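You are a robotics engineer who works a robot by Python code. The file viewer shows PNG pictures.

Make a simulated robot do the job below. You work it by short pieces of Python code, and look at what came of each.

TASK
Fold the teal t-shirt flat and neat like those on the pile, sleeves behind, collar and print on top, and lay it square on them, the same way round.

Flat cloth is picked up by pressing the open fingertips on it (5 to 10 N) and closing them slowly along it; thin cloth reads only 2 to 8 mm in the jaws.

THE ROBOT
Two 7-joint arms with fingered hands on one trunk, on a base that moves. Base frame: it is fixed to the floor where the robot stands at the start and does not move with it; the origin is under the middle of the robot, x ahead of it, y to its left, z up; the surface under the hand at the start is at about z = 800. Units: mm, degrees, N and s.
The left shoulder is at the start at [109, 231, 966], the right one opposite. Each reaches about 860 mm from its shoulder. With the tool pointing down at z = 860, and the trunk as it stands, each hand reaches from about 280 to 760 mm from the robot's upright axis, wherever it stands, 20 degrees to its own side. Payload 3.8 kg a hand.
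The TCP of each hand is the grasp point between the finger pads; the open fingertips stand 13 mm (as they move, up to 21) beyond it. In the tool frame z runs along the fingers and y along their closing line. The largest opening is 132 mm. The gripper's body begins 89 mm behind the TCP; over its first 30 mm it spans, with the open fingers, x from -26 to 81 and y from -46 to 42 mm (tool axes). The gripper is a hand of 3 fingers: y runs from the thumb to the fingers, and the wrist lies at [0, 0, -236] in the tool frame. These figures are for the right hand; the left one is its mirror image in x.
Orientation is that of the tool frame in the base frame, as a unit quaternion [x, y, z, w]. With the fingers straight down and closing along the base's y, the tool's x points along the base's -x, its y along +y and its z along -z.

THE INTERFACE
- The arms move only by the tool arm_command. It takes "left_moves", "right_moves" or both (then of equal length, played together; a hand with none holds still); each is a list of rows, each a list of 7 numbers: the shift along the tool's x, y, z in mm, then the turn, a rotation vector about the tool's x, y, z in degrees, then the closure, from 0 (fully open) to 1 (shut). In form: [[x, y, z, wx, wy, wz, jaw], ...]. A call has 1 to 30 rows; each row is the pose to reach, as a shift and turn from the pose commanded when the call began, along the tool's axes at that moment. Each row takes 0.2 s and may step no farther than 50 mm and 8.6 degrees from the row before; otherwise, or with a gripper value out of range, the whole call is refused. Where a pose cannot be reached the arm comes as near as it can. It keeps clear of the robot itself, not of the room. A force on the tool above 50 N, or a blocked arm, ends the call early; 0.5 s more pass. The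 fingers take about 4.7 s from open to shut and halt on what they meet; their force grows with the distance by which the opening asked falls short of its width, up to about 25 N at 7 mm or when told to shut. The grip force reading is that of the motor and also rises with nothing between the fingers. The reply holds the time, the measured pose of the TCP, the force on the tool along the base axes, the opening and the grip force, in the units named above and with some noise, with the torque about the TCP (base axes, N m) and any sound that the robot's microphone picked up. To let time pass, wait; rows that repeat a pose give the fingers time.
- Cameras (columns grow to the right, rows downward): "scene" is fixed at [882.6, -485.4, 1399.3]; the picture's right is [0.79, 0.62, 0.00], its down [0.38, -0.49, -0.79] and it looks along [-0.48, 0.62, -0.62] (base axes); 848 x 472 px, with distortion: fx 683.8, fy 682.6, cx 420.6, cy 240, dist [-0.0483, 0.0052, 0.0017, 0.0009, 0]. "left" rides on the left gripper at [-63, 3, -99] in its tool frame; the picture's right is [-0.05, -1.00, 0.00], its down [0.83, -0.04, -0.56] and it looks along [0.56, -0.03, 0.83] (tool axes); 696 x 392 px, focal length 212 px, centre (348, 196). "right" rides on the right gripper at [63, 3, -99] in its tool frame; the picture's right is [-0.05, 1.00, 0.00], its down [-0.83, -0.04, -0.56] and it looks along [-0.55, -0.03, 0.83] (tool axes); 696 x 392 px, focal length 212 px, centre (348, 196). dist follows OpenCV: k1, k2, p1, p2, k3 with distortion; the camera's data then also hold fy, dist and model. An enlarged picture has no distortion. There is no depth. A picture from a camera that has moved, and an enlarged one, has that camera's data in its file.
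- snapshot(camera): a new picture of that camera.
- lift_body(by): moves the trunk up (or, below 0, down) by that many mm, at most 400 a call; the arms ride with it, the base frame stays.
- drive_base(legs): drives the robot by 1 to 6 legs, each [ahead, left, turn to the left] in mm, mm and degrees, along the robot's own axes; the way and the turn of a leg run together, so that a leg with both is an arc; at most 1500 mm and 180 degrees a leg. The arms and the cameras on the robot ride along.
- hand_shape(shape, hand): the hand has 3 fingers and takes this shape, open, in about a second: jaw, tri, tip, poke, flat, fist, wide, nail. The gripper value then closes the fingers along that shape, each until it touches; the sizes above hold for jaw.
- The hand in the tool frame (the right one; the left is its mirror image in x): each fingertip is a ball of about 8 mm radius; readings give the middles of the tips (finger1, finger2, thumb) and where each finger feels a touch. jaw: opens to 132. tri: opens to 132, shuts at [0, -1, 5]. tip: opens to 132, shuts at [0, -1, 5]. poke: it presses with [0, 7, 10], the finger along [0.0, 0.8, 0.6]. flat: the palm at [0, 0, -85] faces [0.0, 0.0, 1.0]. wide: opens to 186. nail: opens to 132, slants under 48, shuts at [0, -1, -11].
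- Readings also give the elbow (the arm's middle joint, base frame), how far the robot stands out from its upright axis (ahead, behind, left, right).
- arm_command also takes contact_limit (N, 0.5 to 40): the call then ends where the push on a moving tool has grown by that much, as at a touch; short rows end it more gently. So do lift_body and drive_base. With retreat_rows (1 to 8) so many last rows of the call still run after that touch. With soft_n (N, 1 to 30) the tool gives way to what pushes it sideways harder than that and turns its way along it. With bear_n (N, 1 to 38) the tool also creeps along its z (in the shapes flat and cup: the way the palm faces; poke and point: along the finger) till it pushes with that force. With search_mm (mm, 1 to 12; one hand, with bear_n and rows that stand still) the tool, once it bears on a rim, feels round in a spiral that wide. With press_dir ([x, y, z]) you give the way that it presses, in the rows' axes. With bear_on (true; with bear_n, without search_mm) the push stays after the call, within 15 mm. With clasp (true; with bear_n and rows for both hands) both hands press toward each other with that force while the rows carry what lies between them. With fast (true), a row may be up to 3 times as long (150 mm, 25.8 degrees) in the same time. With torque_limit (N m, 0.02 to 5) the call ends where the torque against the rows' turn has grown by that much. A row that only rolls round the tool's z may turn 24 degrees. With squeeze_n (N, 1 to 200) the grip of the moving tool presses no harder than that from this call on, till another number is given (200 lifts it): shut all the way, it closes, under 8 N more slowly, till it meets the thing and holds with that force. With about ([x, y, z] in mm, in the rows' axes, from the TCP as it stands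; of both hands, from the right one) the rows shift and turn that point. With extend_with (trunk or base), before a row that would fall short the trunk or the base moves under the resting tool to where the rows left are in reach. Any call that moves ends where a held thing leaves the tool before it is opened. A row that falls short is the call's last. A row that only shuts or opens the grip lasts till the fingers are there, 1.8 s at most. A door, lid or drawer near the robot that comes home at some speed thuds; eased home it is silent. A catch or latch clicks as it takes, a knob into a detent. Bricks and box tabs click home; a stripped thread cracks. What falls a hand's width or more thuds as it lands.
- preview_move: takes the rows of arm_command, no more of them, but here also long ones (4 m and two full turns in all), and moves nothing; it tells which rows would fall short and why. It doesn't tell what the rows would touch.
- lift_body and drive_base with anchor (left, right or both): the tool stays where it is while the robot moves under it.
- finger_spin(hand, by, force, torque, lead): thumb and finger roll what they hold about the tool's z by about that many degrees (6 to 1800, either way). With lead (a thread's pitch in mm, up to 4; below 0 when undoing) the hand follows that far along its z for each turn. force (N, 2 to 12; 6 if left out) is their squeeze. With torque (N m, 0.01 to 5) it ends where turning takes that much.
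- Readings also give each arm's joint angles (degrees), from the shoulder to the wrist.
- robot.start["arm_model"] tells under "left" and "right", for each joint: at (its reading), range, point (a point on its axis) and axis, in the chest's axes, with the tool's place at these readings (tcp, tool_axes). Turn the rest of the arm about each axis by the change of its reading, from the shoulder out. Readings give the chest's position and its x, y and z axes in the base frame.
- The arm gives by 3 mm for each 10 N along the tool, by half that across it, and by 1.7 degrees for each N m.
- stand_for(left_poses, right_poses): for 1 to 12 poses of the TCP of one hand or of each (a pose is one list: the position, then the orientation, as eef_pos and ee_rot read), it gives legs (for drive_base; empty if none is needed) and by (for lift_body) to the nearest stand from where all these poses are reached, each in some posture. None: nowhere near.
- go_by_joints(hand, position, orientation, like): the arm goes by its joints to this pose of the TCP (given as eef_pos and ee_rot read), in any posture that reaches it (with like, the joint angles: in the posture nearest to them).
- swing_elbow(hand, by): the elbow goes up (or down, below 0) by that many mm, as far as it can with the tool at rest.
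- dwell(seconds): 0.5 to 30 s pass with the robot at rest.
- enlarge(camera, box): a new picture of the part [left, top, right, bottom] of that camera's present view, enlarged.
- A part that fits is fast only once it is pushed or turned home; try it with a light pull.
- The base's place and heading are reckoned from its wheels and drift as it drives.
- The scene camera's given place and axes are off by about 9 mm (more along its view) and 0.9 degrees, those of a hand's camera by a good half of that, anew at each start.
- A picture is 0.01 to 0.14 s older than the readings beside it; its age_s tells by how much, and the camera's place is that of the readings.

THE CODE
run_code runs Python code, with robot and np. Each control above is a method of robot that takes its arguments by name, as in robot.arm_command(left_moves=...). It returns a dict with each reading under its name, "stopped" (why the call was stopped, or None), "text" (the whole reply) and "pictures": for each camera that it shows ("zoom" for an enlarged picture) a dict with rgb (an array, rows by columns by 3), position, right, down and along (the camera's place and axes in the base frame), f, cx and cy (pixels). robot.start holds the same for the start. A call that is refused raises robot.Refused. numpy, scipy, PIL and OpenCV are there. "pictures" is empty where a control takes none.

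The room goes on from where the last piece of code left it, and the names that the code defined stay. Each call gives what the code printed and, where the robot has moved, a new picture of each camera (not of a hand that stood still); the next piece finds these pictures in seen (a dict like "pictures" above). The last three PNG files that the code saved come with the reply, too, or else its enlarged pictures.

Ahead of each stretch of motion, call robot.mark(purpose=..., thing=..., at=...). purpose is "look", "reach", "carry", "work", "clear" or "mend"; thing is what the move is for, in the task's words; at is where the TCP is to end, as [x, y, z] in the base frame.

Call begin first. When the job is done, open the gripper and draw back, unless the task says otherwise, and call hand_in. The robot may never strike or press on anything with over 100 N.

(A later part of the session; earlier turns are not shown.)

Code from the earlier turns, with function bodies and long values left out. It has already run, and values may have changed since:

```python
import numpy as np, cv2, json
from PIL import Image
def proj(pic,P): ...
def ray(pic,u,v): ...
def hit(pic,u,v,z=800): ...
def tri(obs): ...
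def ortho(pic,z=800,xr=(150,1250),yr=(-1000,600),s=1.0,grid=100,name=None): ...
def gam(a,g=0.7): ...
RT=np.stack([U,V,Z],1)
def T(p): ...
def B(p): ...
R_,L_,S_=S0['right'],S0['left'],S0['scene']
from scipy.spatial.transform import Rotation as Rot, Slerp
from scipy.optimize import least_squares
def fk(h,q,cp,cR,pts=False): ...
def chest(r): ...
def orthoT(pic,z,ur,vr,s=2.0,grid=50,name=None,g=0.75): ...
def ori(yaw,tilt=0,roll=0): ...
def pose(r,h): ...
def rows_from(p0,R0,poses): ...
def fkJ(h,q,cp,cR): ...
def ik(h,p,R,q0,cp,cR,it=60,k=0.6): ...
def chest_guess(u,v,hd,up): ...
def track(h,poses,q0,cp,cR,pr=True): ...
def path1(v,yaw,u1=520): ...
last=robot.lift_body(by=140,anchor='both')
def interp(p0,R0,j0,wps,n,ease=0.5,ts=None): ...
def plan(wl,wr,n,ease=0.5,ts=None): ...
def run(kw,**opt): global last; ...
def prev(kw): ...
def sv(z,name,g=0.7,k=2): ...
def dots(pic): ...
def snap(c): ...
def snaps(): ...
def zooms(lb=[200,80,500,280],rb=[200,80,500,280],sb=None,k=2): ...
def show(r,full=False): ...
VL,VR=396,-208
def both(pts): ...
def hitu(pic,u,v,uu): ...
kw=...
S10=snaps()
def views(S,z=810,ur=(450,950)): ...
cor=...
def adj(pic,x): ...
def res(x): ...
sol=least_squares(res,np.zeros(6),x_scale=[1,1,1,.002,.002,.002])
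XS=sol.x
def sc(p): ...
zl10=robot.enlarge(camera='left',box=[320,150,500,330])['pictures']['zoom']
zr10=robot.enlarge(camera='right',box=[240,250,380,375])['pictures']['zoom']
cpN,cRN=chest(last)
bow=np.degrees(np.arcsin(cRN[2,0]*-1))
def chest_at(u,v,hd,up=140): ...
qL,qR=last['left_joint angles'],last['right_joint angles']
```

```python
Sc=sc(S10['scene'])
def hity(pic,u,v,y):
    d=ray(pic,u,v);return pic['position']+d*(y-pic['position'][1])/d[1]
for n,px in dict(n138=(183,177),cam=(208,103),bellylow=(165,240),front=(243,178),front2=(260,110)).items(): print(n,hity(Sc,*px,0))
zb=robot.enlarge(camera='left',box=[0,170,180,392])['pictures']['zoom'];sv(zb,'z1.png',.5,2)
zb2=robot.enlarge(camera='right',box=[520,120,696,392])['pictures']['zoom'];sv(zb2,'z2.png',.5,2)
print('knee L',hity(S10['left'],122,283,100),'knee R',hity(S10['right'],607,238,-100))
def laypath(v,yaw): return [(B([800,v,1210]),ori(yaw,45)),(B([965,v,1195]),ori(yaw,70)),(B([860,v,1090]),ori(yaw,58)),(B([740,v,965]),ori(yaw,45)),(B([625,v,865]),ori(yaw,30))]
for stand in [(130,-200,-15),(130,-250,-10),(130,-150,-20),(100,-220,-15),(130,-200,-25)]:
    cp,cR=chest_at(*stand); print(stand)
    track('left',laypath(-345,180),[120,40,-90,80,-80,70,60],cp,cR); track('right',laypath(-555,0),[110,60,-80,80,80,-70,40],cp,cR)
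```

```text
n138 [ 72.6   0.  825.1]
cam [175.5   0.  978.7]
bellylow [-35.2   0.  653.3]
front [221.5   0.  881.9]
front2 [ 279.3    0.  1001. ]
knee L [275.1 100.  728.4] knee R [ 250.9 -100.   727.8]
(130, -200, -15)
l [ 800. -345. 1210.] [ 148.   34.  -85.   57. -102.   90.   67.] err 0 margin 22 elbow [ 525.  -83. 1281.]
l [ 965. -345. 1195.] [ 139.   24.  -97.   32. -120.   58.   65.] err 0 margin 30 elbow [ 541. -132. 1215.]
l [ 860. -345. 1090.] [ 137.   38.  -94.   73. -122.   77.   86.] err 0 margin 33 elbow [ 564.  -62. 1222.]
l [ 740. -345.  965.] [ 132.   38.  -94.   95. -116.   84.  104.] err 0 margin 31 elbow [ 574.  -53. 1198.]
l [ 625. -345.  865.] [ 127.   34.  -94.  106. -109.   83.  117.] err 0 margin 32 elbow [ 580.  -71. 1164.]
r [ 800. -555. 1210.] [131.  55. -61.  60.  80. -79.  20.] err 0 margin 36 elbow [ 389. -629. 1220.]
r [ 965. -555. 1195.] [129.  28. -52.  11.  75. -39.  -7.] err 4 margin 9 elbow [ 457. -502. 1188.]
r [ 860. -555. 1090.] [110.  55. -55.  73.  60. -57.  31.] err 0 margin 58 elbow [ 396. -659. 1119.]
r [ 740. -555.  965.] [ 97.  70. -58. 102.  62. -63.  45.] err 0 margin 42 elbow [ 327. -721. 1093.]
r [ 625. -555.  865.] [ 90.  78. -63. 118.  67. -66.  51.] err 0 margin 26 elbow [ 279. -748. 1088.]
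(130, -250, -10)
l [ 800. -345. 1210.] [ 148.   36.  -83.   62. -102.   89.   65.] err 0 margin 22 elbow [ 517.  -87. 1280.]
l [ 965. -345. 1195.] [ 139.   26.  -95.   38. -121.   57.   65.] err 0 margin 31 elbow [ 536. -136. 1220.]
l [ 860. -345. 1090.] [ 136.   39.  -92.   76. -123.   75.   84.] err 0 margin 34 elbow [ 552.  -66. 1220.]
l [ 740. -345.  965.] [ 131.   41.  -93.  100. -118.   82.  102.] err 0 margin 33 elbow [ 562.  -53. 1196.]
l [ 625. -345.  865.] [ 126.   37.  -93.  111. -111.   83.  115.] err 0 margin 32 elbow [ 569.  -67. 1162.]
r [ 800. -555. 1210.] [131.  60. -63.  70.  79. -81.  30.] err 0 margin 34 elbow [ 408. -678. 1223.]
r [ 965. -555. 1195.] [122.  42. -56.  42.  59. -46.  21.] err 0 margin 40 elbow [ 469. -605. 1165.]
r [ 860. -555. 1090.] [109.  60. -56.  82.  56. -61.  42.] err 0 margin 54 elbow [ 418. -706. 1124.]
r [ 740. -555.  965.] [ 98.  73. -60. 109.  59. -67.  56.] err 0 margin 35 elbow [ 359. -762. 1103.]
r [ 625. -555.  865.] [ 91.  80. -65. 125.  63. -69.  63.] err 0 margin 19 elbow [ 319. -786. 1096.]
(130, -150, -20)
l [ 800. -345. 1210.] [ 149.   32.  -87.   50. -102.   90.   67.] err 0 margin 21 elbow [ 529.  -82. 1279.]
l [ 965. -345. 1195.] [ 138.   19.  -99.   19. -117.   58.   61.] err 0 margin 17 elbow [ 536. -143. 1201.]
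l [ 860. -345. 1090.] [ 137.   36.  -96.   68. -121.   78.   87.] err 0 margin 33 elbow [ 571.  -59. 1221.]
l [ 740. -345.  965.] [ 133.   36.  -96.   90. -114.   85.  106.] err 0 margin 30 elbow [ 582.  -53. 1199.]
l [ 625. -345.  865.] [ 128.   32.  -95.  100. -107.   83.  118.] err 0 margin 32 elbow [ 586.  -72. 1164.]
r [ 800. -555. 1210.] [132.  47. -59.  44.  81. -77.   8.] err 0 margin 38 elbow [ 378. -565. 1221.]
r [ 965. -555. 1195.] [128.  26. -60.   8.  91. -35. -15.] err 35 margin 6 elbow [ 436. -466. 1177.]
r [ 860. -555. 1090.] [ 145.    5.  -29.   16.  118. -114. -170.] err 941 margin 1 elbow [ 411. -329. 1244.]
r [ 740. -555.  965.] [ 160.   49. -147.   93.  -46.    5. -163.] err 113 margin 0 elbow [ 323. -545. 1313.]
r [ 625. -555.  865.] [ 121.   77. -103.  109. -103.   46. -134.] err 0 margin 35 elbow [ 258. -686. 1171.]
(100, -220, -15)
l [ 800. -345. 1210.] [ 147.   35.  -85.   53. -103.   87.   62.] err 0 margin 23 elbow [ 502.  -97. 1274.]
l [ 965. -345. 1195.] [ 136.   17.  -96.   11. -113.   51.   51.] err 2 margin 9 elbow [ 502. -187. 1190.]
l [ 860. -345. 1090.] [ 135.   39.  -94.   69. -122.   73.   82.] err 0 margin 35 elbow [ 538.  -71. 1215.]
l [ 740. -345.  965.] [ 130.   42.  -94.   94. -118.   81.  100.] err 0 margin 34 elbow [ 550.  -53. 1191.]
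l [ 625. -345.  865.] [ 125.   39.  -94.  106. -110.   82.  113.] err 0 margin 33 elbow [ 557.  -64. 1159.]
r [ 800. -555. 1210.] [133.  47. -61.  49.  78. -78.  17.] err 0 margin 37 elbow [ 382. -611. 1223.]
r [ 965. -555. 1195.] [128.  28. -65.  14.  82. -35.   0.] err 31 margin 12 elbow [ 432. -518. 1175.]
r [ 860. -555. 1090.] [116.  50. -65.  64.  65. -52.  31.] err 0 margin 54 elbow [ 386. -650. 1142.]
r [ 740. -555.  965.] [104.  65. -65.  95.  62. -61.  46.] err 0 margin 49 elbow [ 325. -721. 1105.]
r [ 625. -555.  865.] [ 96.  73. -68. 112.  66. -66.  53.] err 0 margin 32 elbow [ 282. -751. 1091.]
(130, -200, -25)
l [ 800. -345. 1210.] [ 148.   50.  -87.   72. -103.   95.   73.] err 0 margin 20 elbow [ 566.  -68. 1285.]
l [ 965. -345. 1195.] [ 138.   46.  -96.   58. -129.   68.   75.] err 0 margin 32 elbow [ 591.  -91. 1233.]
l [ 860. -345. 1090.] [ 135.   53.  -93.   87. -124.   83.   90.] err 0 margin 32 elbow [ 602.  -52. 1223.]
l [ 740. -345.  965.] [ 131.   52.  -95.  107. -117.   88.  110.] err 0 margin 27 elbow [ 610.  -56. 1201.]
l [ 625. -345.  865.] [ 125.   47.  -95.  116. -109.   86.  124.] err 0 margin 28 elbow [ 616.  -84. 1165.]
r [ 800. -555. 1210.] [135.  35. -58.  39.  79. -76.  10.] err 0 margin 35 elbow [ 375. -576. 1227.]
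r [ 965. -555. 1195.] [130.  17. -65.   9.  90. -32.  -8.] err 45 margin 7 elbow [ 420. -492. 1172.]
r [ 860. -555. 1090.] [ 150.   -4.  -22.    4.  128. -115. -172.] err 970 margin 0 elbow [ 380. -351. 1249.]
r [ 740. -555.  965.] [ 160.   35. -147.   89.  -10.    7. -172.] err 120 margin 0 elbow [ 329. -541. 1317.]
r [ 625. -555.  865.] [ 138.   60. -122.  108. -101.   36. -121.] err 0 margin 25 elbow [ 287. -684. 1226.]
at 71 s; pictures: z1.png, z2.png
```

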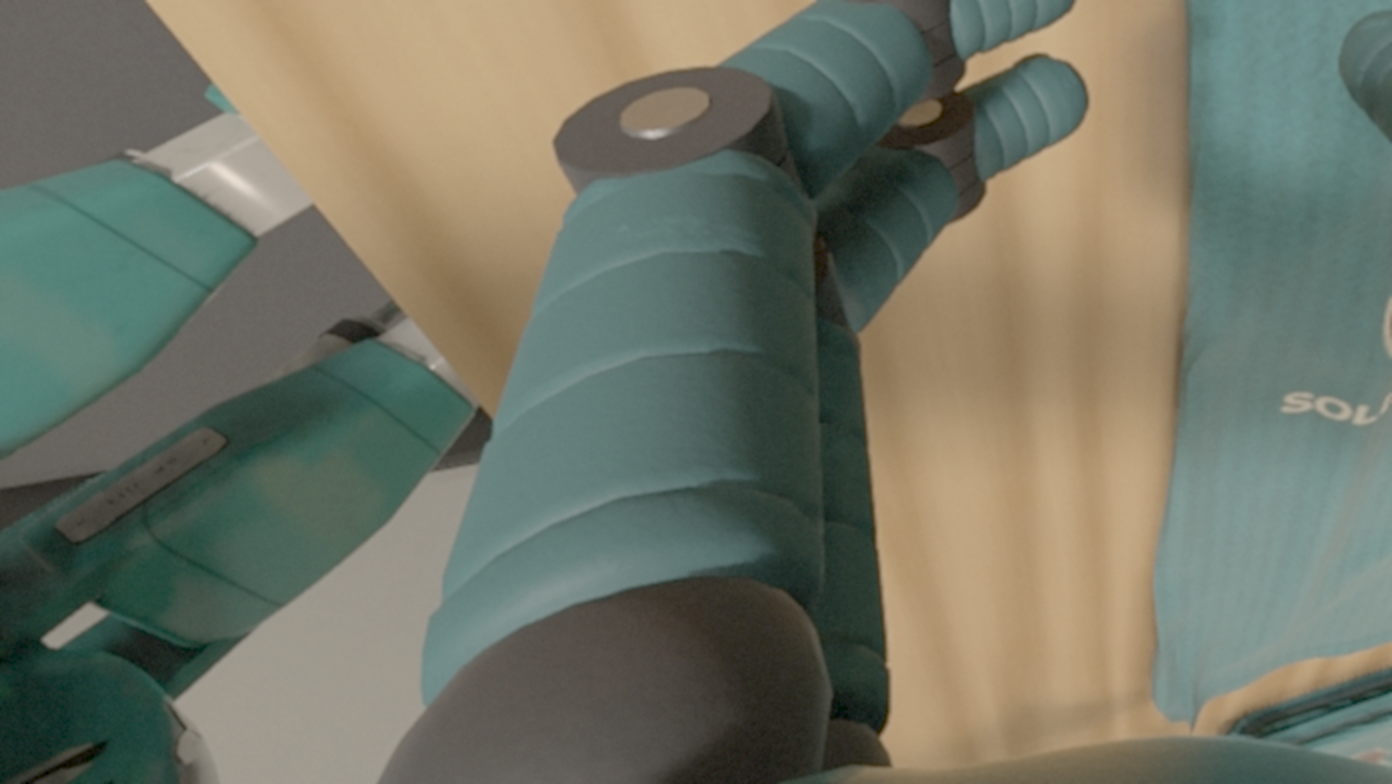

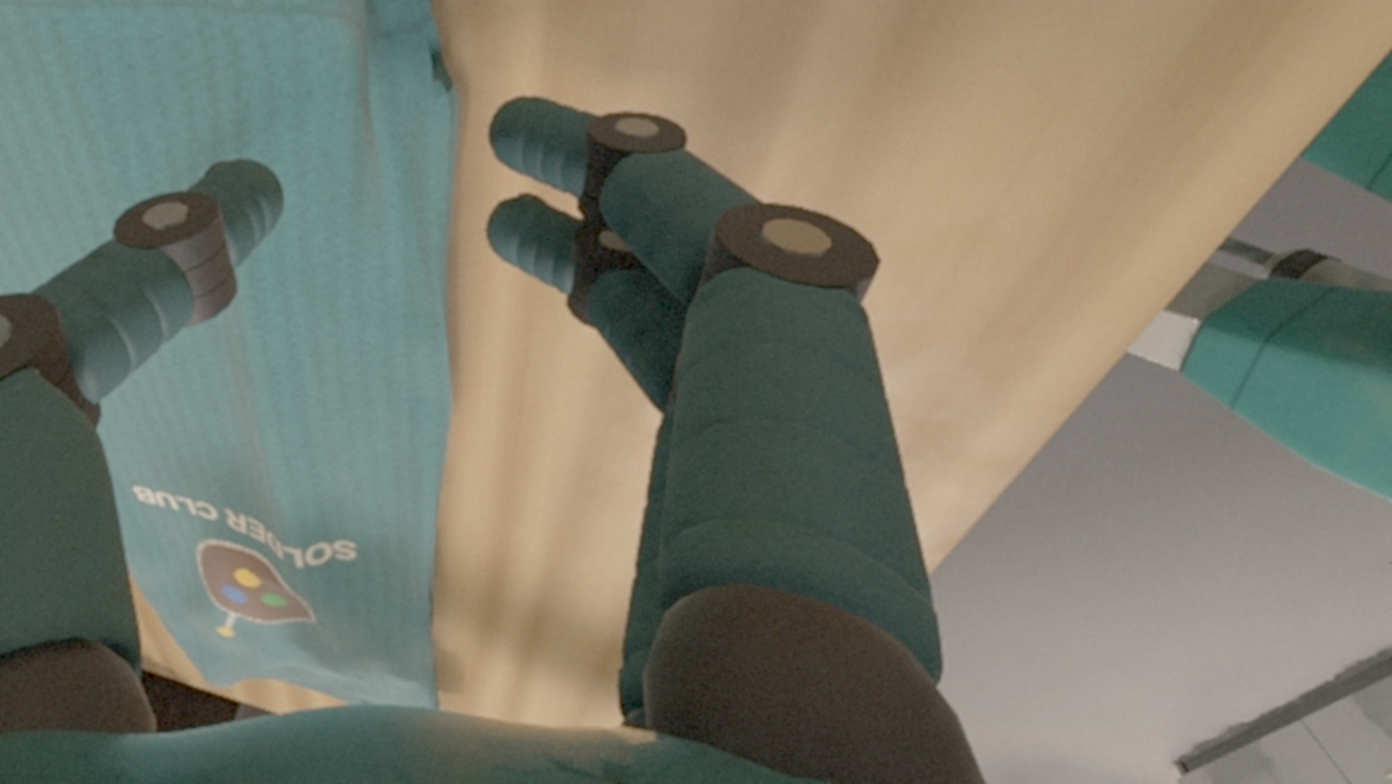

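```python
stand=(160,-110,25); cp,cR=chest_at(*stand)
track('left',[(B([590,300,900]),ori(200)),(B([595,90,900]),ori(260)),(B([595,90,820]),ori(270)),(B([595,90,1000]),ori(270))],qL,cp,cR)
track('right',[(B([750,-150,900]),ori(180)),(B([770,0,900]),ori(135)),(B([787,90,820]),ori(90)),(B([787,90,1000]),ori(90))],qR,cp,cR)
def base_now():
    x,y,h=last['robot x, y, heading']; p=T([x,y,0]); return p[0],p[1],h+10.5
def leg_to(u,v,hd):
    u0,v0,h0=base_now(); th=np.radians(hd-h0); a=np.radians(h0)+th/2
    d=np.array([u-u0,v-v0]); k=np.sinc(th/2/np.pi)
    return [float((np.cos(a)*d[0]+np.sin(a)*d[1])/k),float((-np.sin(a)*d[0]+np.cos(a)*d[1])/k),float(hd-h0)]
leg=leg_to(*stand); print(base_now(),leg)
robot.mark(purpose='reach',thing='teal t-shirt',at=B([787,90,822]).tolist())
last=robot.drive_base(legs=[leg]); show(last); print(base_now(),last['stands out'])
```

```text
l [590. 300. 900.] [120.  64. -88.  90. -77.  84.  46.] err 0 margin 31 elbow [ 311.  404. 1162.]
l [595.  90. 900.] [129.  42. -91.  96. -73.  78. 133.] err 0 margin 37 elbow [ 397.  309. 1187.]
l [595.  90. 820.] [122.  39. -94.  96. -81.  73. 146.] err 0 margin 26 elbow [ 410.  309. 1141.]
l [ 595.   90. 1000.] [140.  44. -90.  90. -62.  86. 139.] err 0 margin 29 elbow [ 378.  296. 1246.]
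r [ 750. -150.  900.] [ 111.   81.  -80.  102.  101.  -86. -109.] err 0 margin 29 elbow [ 625. -421. 1151.]
r [770.   0. 900.] [117.  55. -82.  77. 100. -88. -62.] err 0 margin 27 elbow [ 656. -277. 1143.]
r [787.  90. 820.] [112.  33. -80.  50.  93. -85. -24.] err 0 margin 30 elbow [ 638. -168. 1081.]
r [ 787.   90. 1000.] [ 129.   33.  -80.   40.  101. -100.  -30.] err 0 margin 15 elbow [ 618. -150. 1178.]
(np.float64(-1.5664085891388266), np.float64(2.9641801787125073), 10.6) [119.61407013014552, -157.36043801143046, 14.4]
t 73.8 stopped None
left T [596.7 397.2 905.4] z [0.25, 0.06, -0.96] y [-0.94, -0.23, -0.26] F [ 0.3 -0.3 -0.6] gap 41.9 grip 0.0
    q [116.9, 77.8, -89.5, 93.8, -84.8, 69.2, 31.5] elbow [ 243.1  433.7 1166.9] 
right T [ 748.7 -177.1  904.8] z [0.25, 0.06, -0.97] y [-0.94, -0.23, -0.26] F [ 0.  -0.1 -0.2] gap 42.8 grip 0.1
    q [112.1, 90.3, -82.7, 118.3, 87.5, -75.6, -114.6] elbow [ 592.4 -474.1 1167.2] 
(np.float64(165.40131600321013), np.float64(-113.76297580674583), 24.5) [670.0, 280.0, 540.0, 580.0]
at 74 s; pictures: scene, right, left
```

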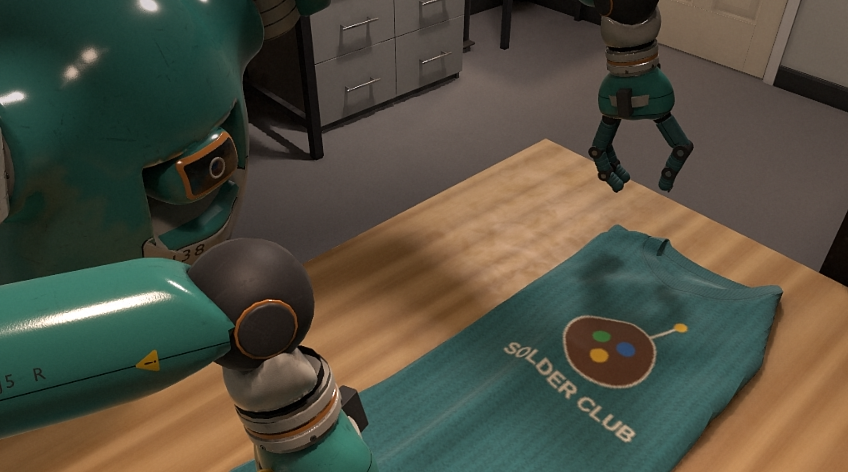

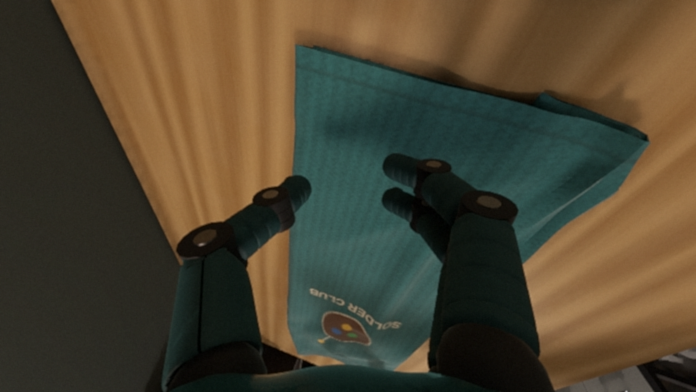

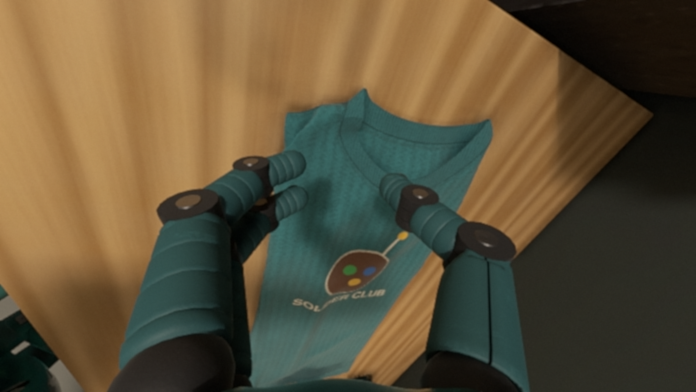

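```python
S11=snaps()
a=orthoT(S11['left'],808,(500,900),(0,520),s=1.5);b=orthoT(S11['right'],808,(500,900),(-330,300),s=1.5)
Image.fromarray(np.hstack([a,b])).save('p3.png')
print('hem far',T(hit(S11['right'],296,44,808)),'hem near',T(hit(S11['right'],650,139,808)),'collar',T(hit(S11['left'],364,88,812)),T(hit(S11['left'],490,118,815)))
JO=0.39
kw=plan([(B([596,230,897]),ori(235,7),.52),(B([595,90,868]),ori(270),JO)],[(B([772,-30,897]),ori(140,7),.52),(B([787,90,868]),ori(90),JO)],18,ease=.5)
t=prev(kw)
if 'would fall short' not in t:
    run(kw); S12=snaps()
    a=orthoT(S12['left'],808,(500,900),(-100,300),s=2);b=orthoT(S12['right'],808,(500,900),(-100,300),s=2)
    Image.fromarray(np.hstack([a,b])).save('p1.png')
```

```text
hem far [ 829.9 -231.3  808. ] hem near [ 565.1 -226.5  808. ] collar [624.4 445.4 812. ] [770.  455.2 815. ]
every row is in reach
left fingertips at the last pose, as now bent (base frame): [[584.0, -46.0, 863.0], [607.0, -50.0, 863.0], [606.0, 10.0, 864.0]]
right fingertips at the last pose, as now bent (base frame): [[783.0, -24.0, 864.0], [806.0, -28.0, 864.0], [784.0, -84.0, 865.0]]
t 77.8 stopped None
left T [594.3  90.  867.7] z [-0.0, 0.0, -1.0] y [0.0, -1.0, -0.0] F [-0.   0.1 -0.8] gap 80.0 grip 0.0
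    q [125.5, 42.0, -92.2, 97.1, -76.9, 76.0, 144.8] elbow [ 404.3  310.1 1170. ] 
right T [785.8  90.  868. ] z [0.0, 0.0, -1.0] y [0.0, 1.0, 0.0] F [ 0.3 -0.1  0.1] gap 79.7 grip 0.1
    q [117.0, 32.3, -83.0, 47.9, 98.5, -87.2, -25.0] elbow [ 632.9 -166.5 1115.1]
at 78 s; pictures: scene, right, left, p3.png, p1.png
```

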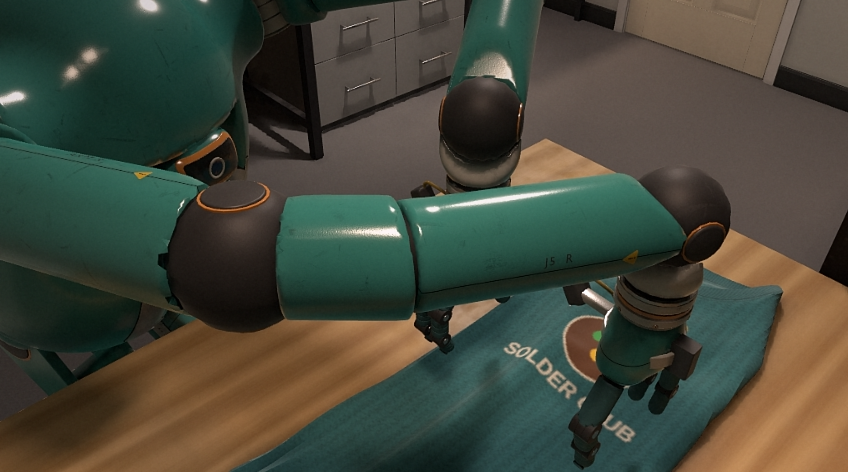

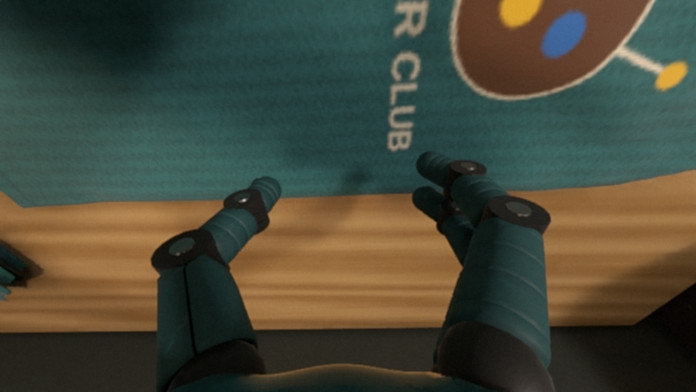

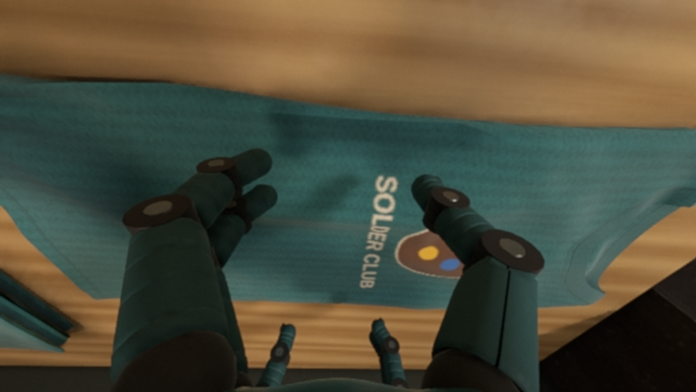

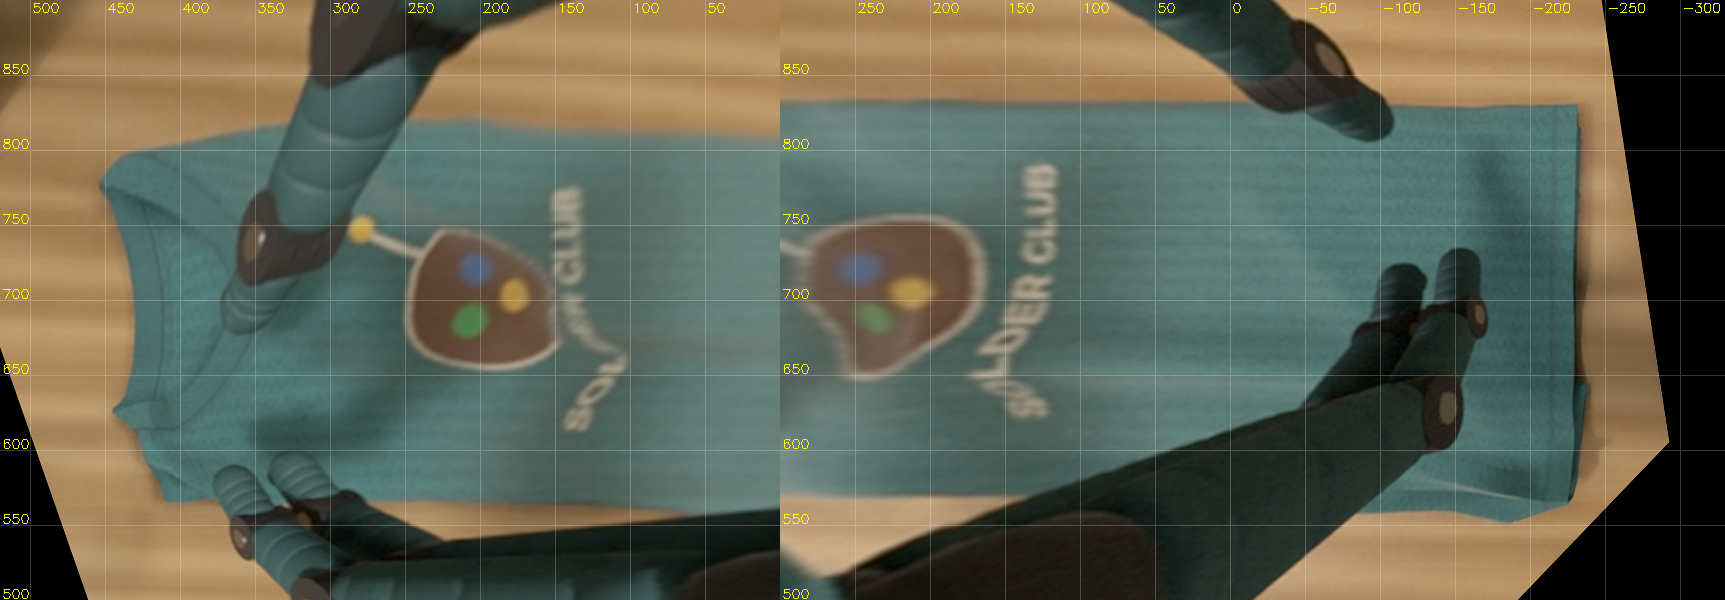

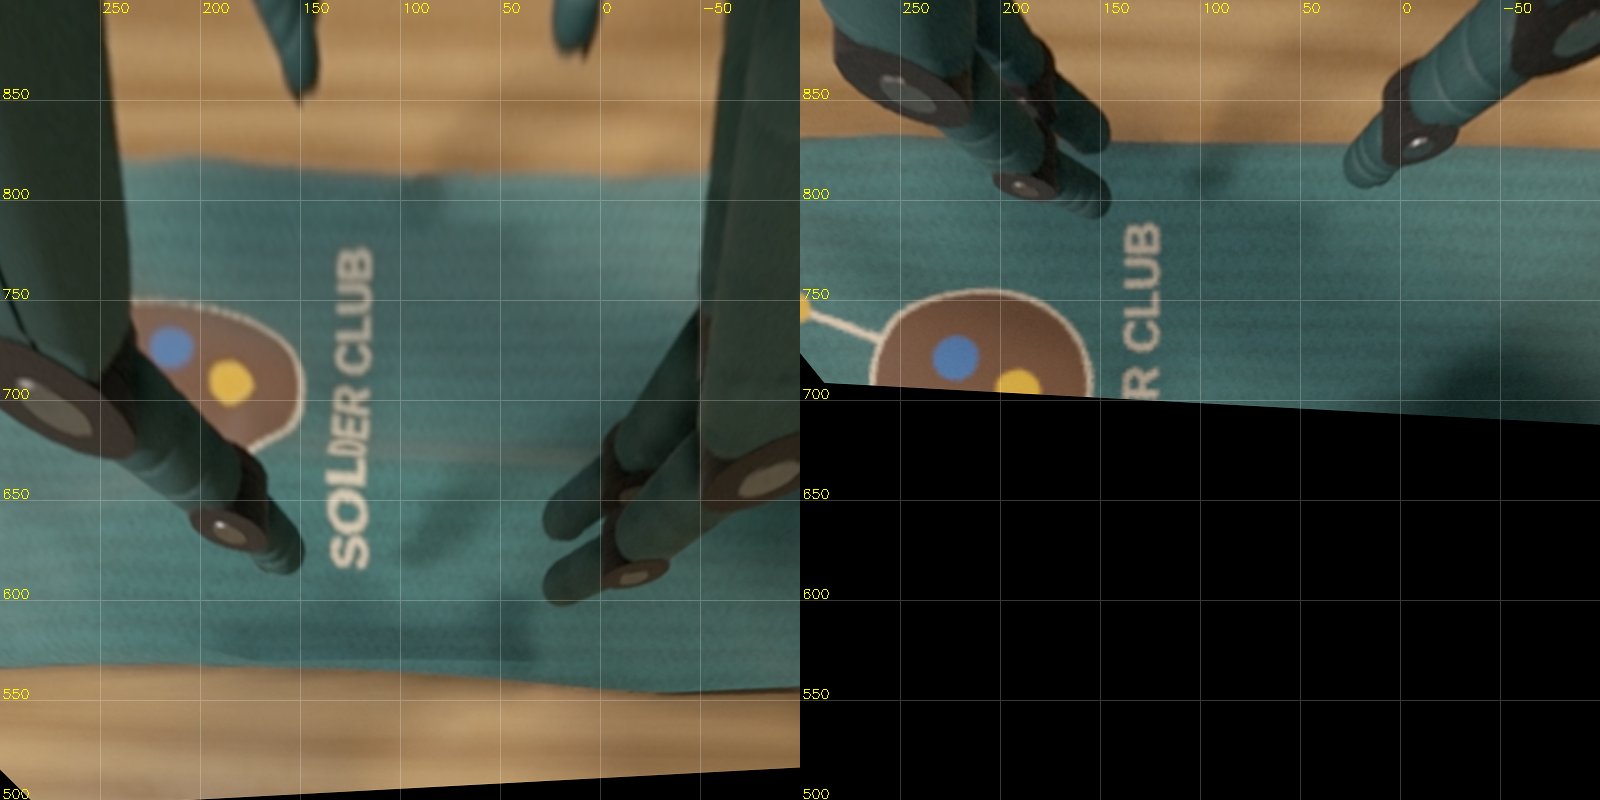

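```python
robot.mark(purpose='reach',thing='teal t-shirt',at=B([797,90,820]).tolist())
run(plan([(B([595,90,829]),ori(270),JO)],[(B([797,90,830]),ori(90),JO)],5))
still=[[0,0,0,0,0,0,JO]]*6
run(dict(left_moves=still,right_moves=still),bear_n=8)
robot.mark(purpose='work',thing='teal t-shirt',at=B([797,90,820]).tolist())
rows=[[0,0,0,0,0,0,float(j)] for j in np.linspace(JO,1,11)[1:]]+[[0,0,0,0,0,0,1.]]
run(dict(left_moves=rows,right_moves=rows),bear_n=8)
print(last['left_fingertips'],last['right_fingertips'])
zooms(lb=[200,80,500,280],rb=[200,80,500,280],sb=[400,280,720,472])
```

```text
t 79.1 stopped None
left T [594.8  90.2 829.4] z [-0.0, 0.0, -1.0] y [0.0, -1.0, -0.0] F [-0.5 -0.1 -0.5] gap 80.0 grip 0.0
    q [122.1, 40.5, -94.1, 96.7, -80.5, 72.9, 145.5] elbow [ 409.6  308.8 1148.8] 
right T [798.  90. 830.] z [0.0, 0.0, -1.0] y [0.0, 1.0, 0.0] F [-0.1 -0.1  0.1] gap 79.8 grip 0.1
    q [113.8, 29.3, -83.0, 42.0, 96.8, -84.5, -28.7] elbow [ 629.8 -155.8 1090.9] 
t 80.7 stopped None
left T [595.6  89.3 815. ] z [0.0, -0.01, -1.0] y [0.0, -1.0, 0.01] F [-0.2  0.9  7.1] gap 79.6 grip 0.0
    q [120.5, 40.1, -94.6, 96.3, -81.9, 71.3, 145.4] elbow [ 410.5  309.1 1140.1] 
right T [797.9  90.2 816.1] z [0.0, 0.01, -1.0] y [0.0, 1.0, 0.01] F [ 0.2 -1.   6.8] gap 79.3 grip 0.0
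    q [112.3, 28.9, -82.7, 41.7, 96.0, -83.0, -28.8] elbow [ 629. -156. 1083.] 
t 87.3 stopped None
left T [595.5  89.2 812.5] z [0.01, -0.0, -1.0] y [-0.0, -1.0, 0.0] F [-0.2 -1.6  8.1] gap 13.1 grip 25.2
    q [120.4, 39.9, -94.8, 96.7, -82.7, 71.0, 146.0] elbow [ 411.6  309.3 1139. ] 
right T [797.2  91.2 814.7] z [0.0, 0.01, -1.0] y [0.0, 1.0, 0.01] F [-0.1  1.5  7.9] gap 16.6 grip 25.1
    q [112.2, 28.6, -82.6, 41.6, 95.7, -83.0, -28.8] elbow [ 628.7 -155.1 1082. ] 
[[-11.8, 7.3, 2.0], [12.0, 9.8, 1.4], [0.1, -6.8, 0.1]] [[11.9, 11.5, 3.5], [-12.4, 12.9, 3.7], [-0.4, -11.7, 1.5]]
at 87 s; pictures: scene, right, left, z1.png, z2.png, z3.png
```

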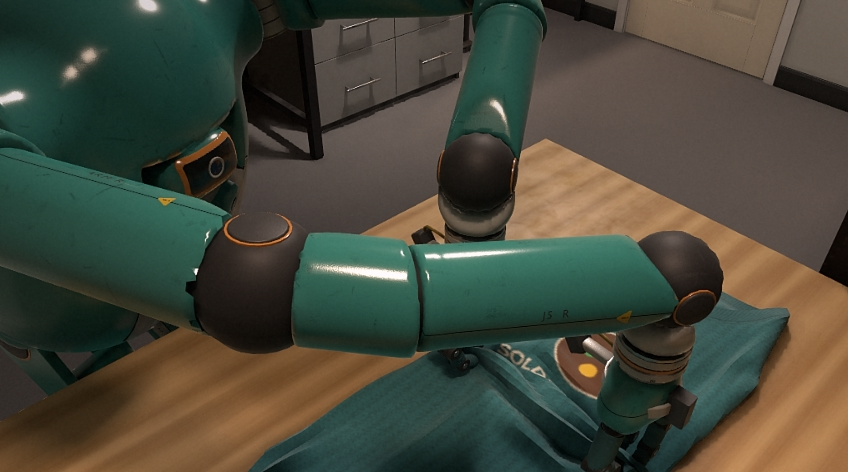

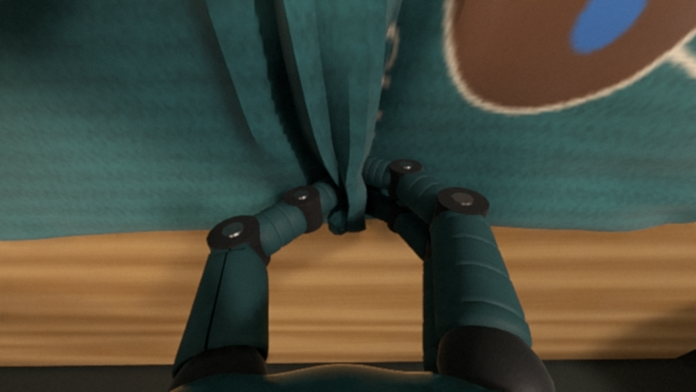

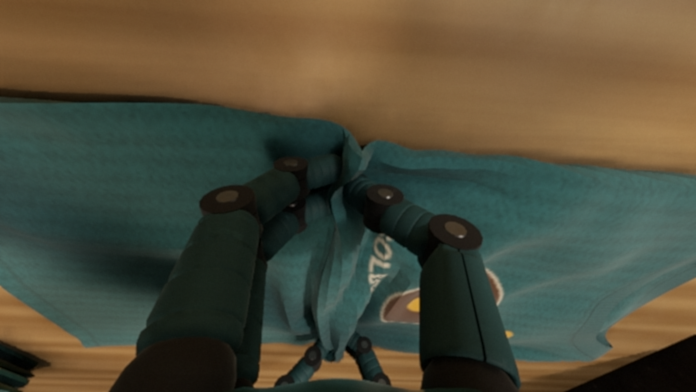

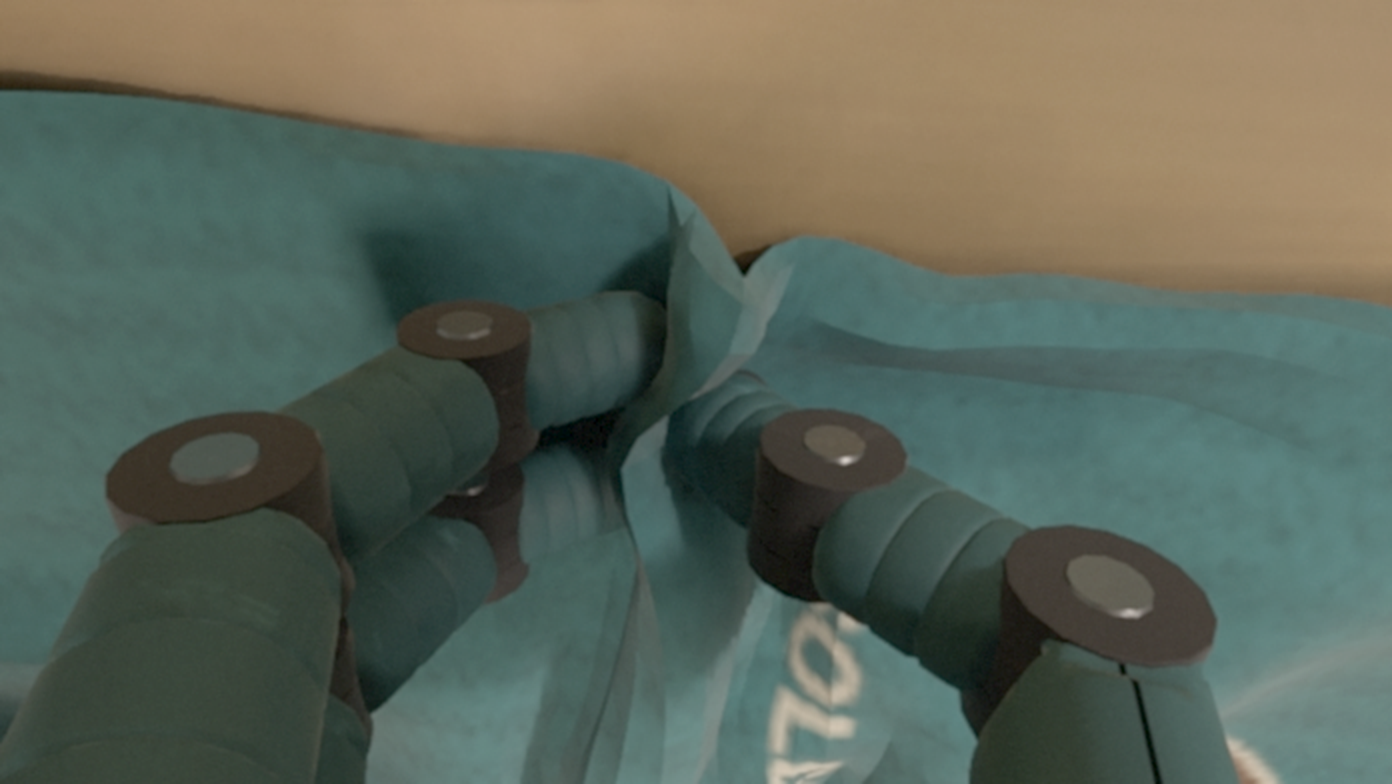

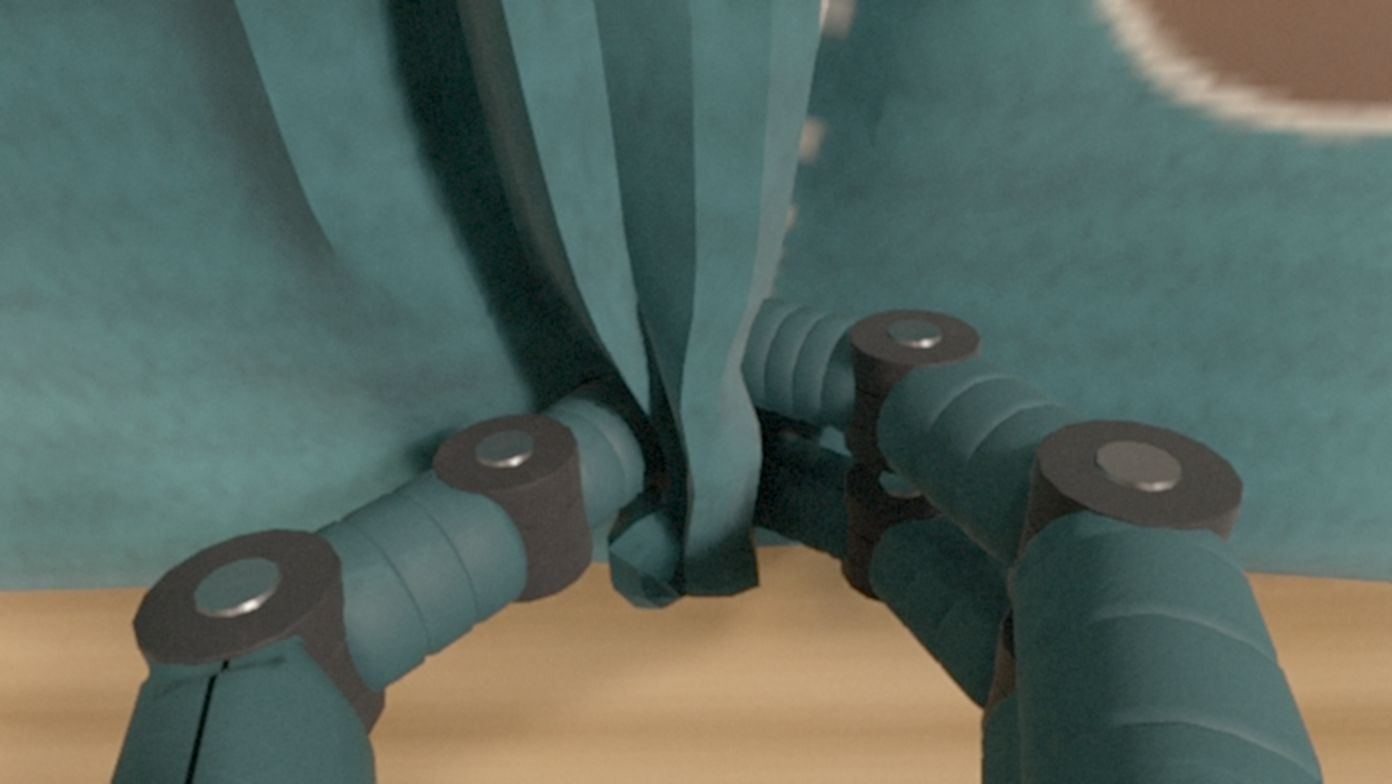

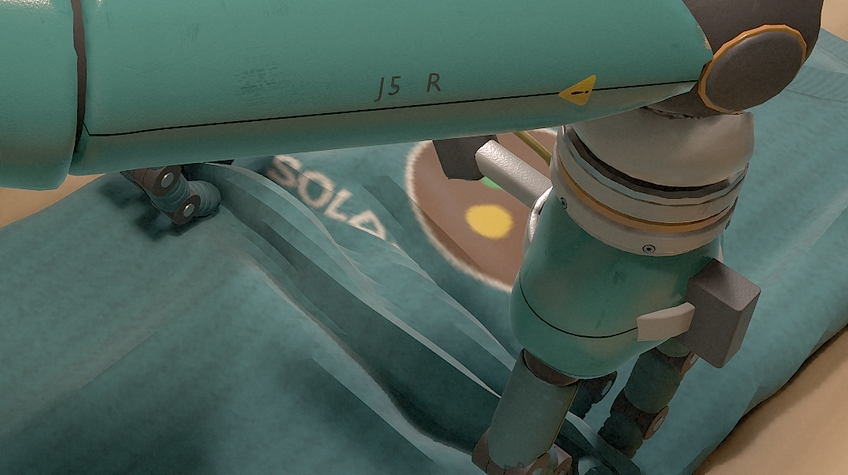

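```python
robot.mark(purpose='work',thing='teal t-shirt',at=B([790,85,945]).tolist())
kw=plan([(B([587,85,943]),ori(270),1)],[(B([792,85,945]),ori(90),1)],10,ease=.7)
t=prev(kw)
if 'would fall short' not in t:
    run(kw); zooms(lb=[150,0,550,300],rb=[150,0,550,300],sb=[500,250,848,472])
```

```text
every row is in reach
left fingertips at the last pose, as now bent (base frame): [[580.0, -28.0, 937.0], [603.0, -35.0, 936.0], [594.0, -16.0, 939.0]]
right fingertips at the last pose, as now bent (base frame): [[785.0, -47.0, 937.0], [809.0, -51.0, 936.0], [793.0, -72.0, 939.0]]
t 89.8 stopped None
left T [587.7  84.8 939. ] z [-0.01, -0.0, -1.0] y [-0.0, -1.0, 0.0] F [ 0.3 -0.1 -0.3] gap 8.8 grip 24.9
    q [130.6, 44.1, -87.1, 96.8, -71.2, 83.1, 144.2] elbow [ 393.2  309.9 1202.1] 
right T [792.7  84.6 940.3] z [-0.0, -0.01, -1.0] y [-0.0, 1.0, -0.01] F [-0.3 -0.1 -0.8] gap 14.6 grip 24.6
    q [122.6, 32.5, -80.0, 42.9, 99.2, -95.0, -28.4] elbow [ 627.  -161.3 1148. ]
at 90 s; pictures: scene, right, left, z1.png, z2.png, z3.png
```

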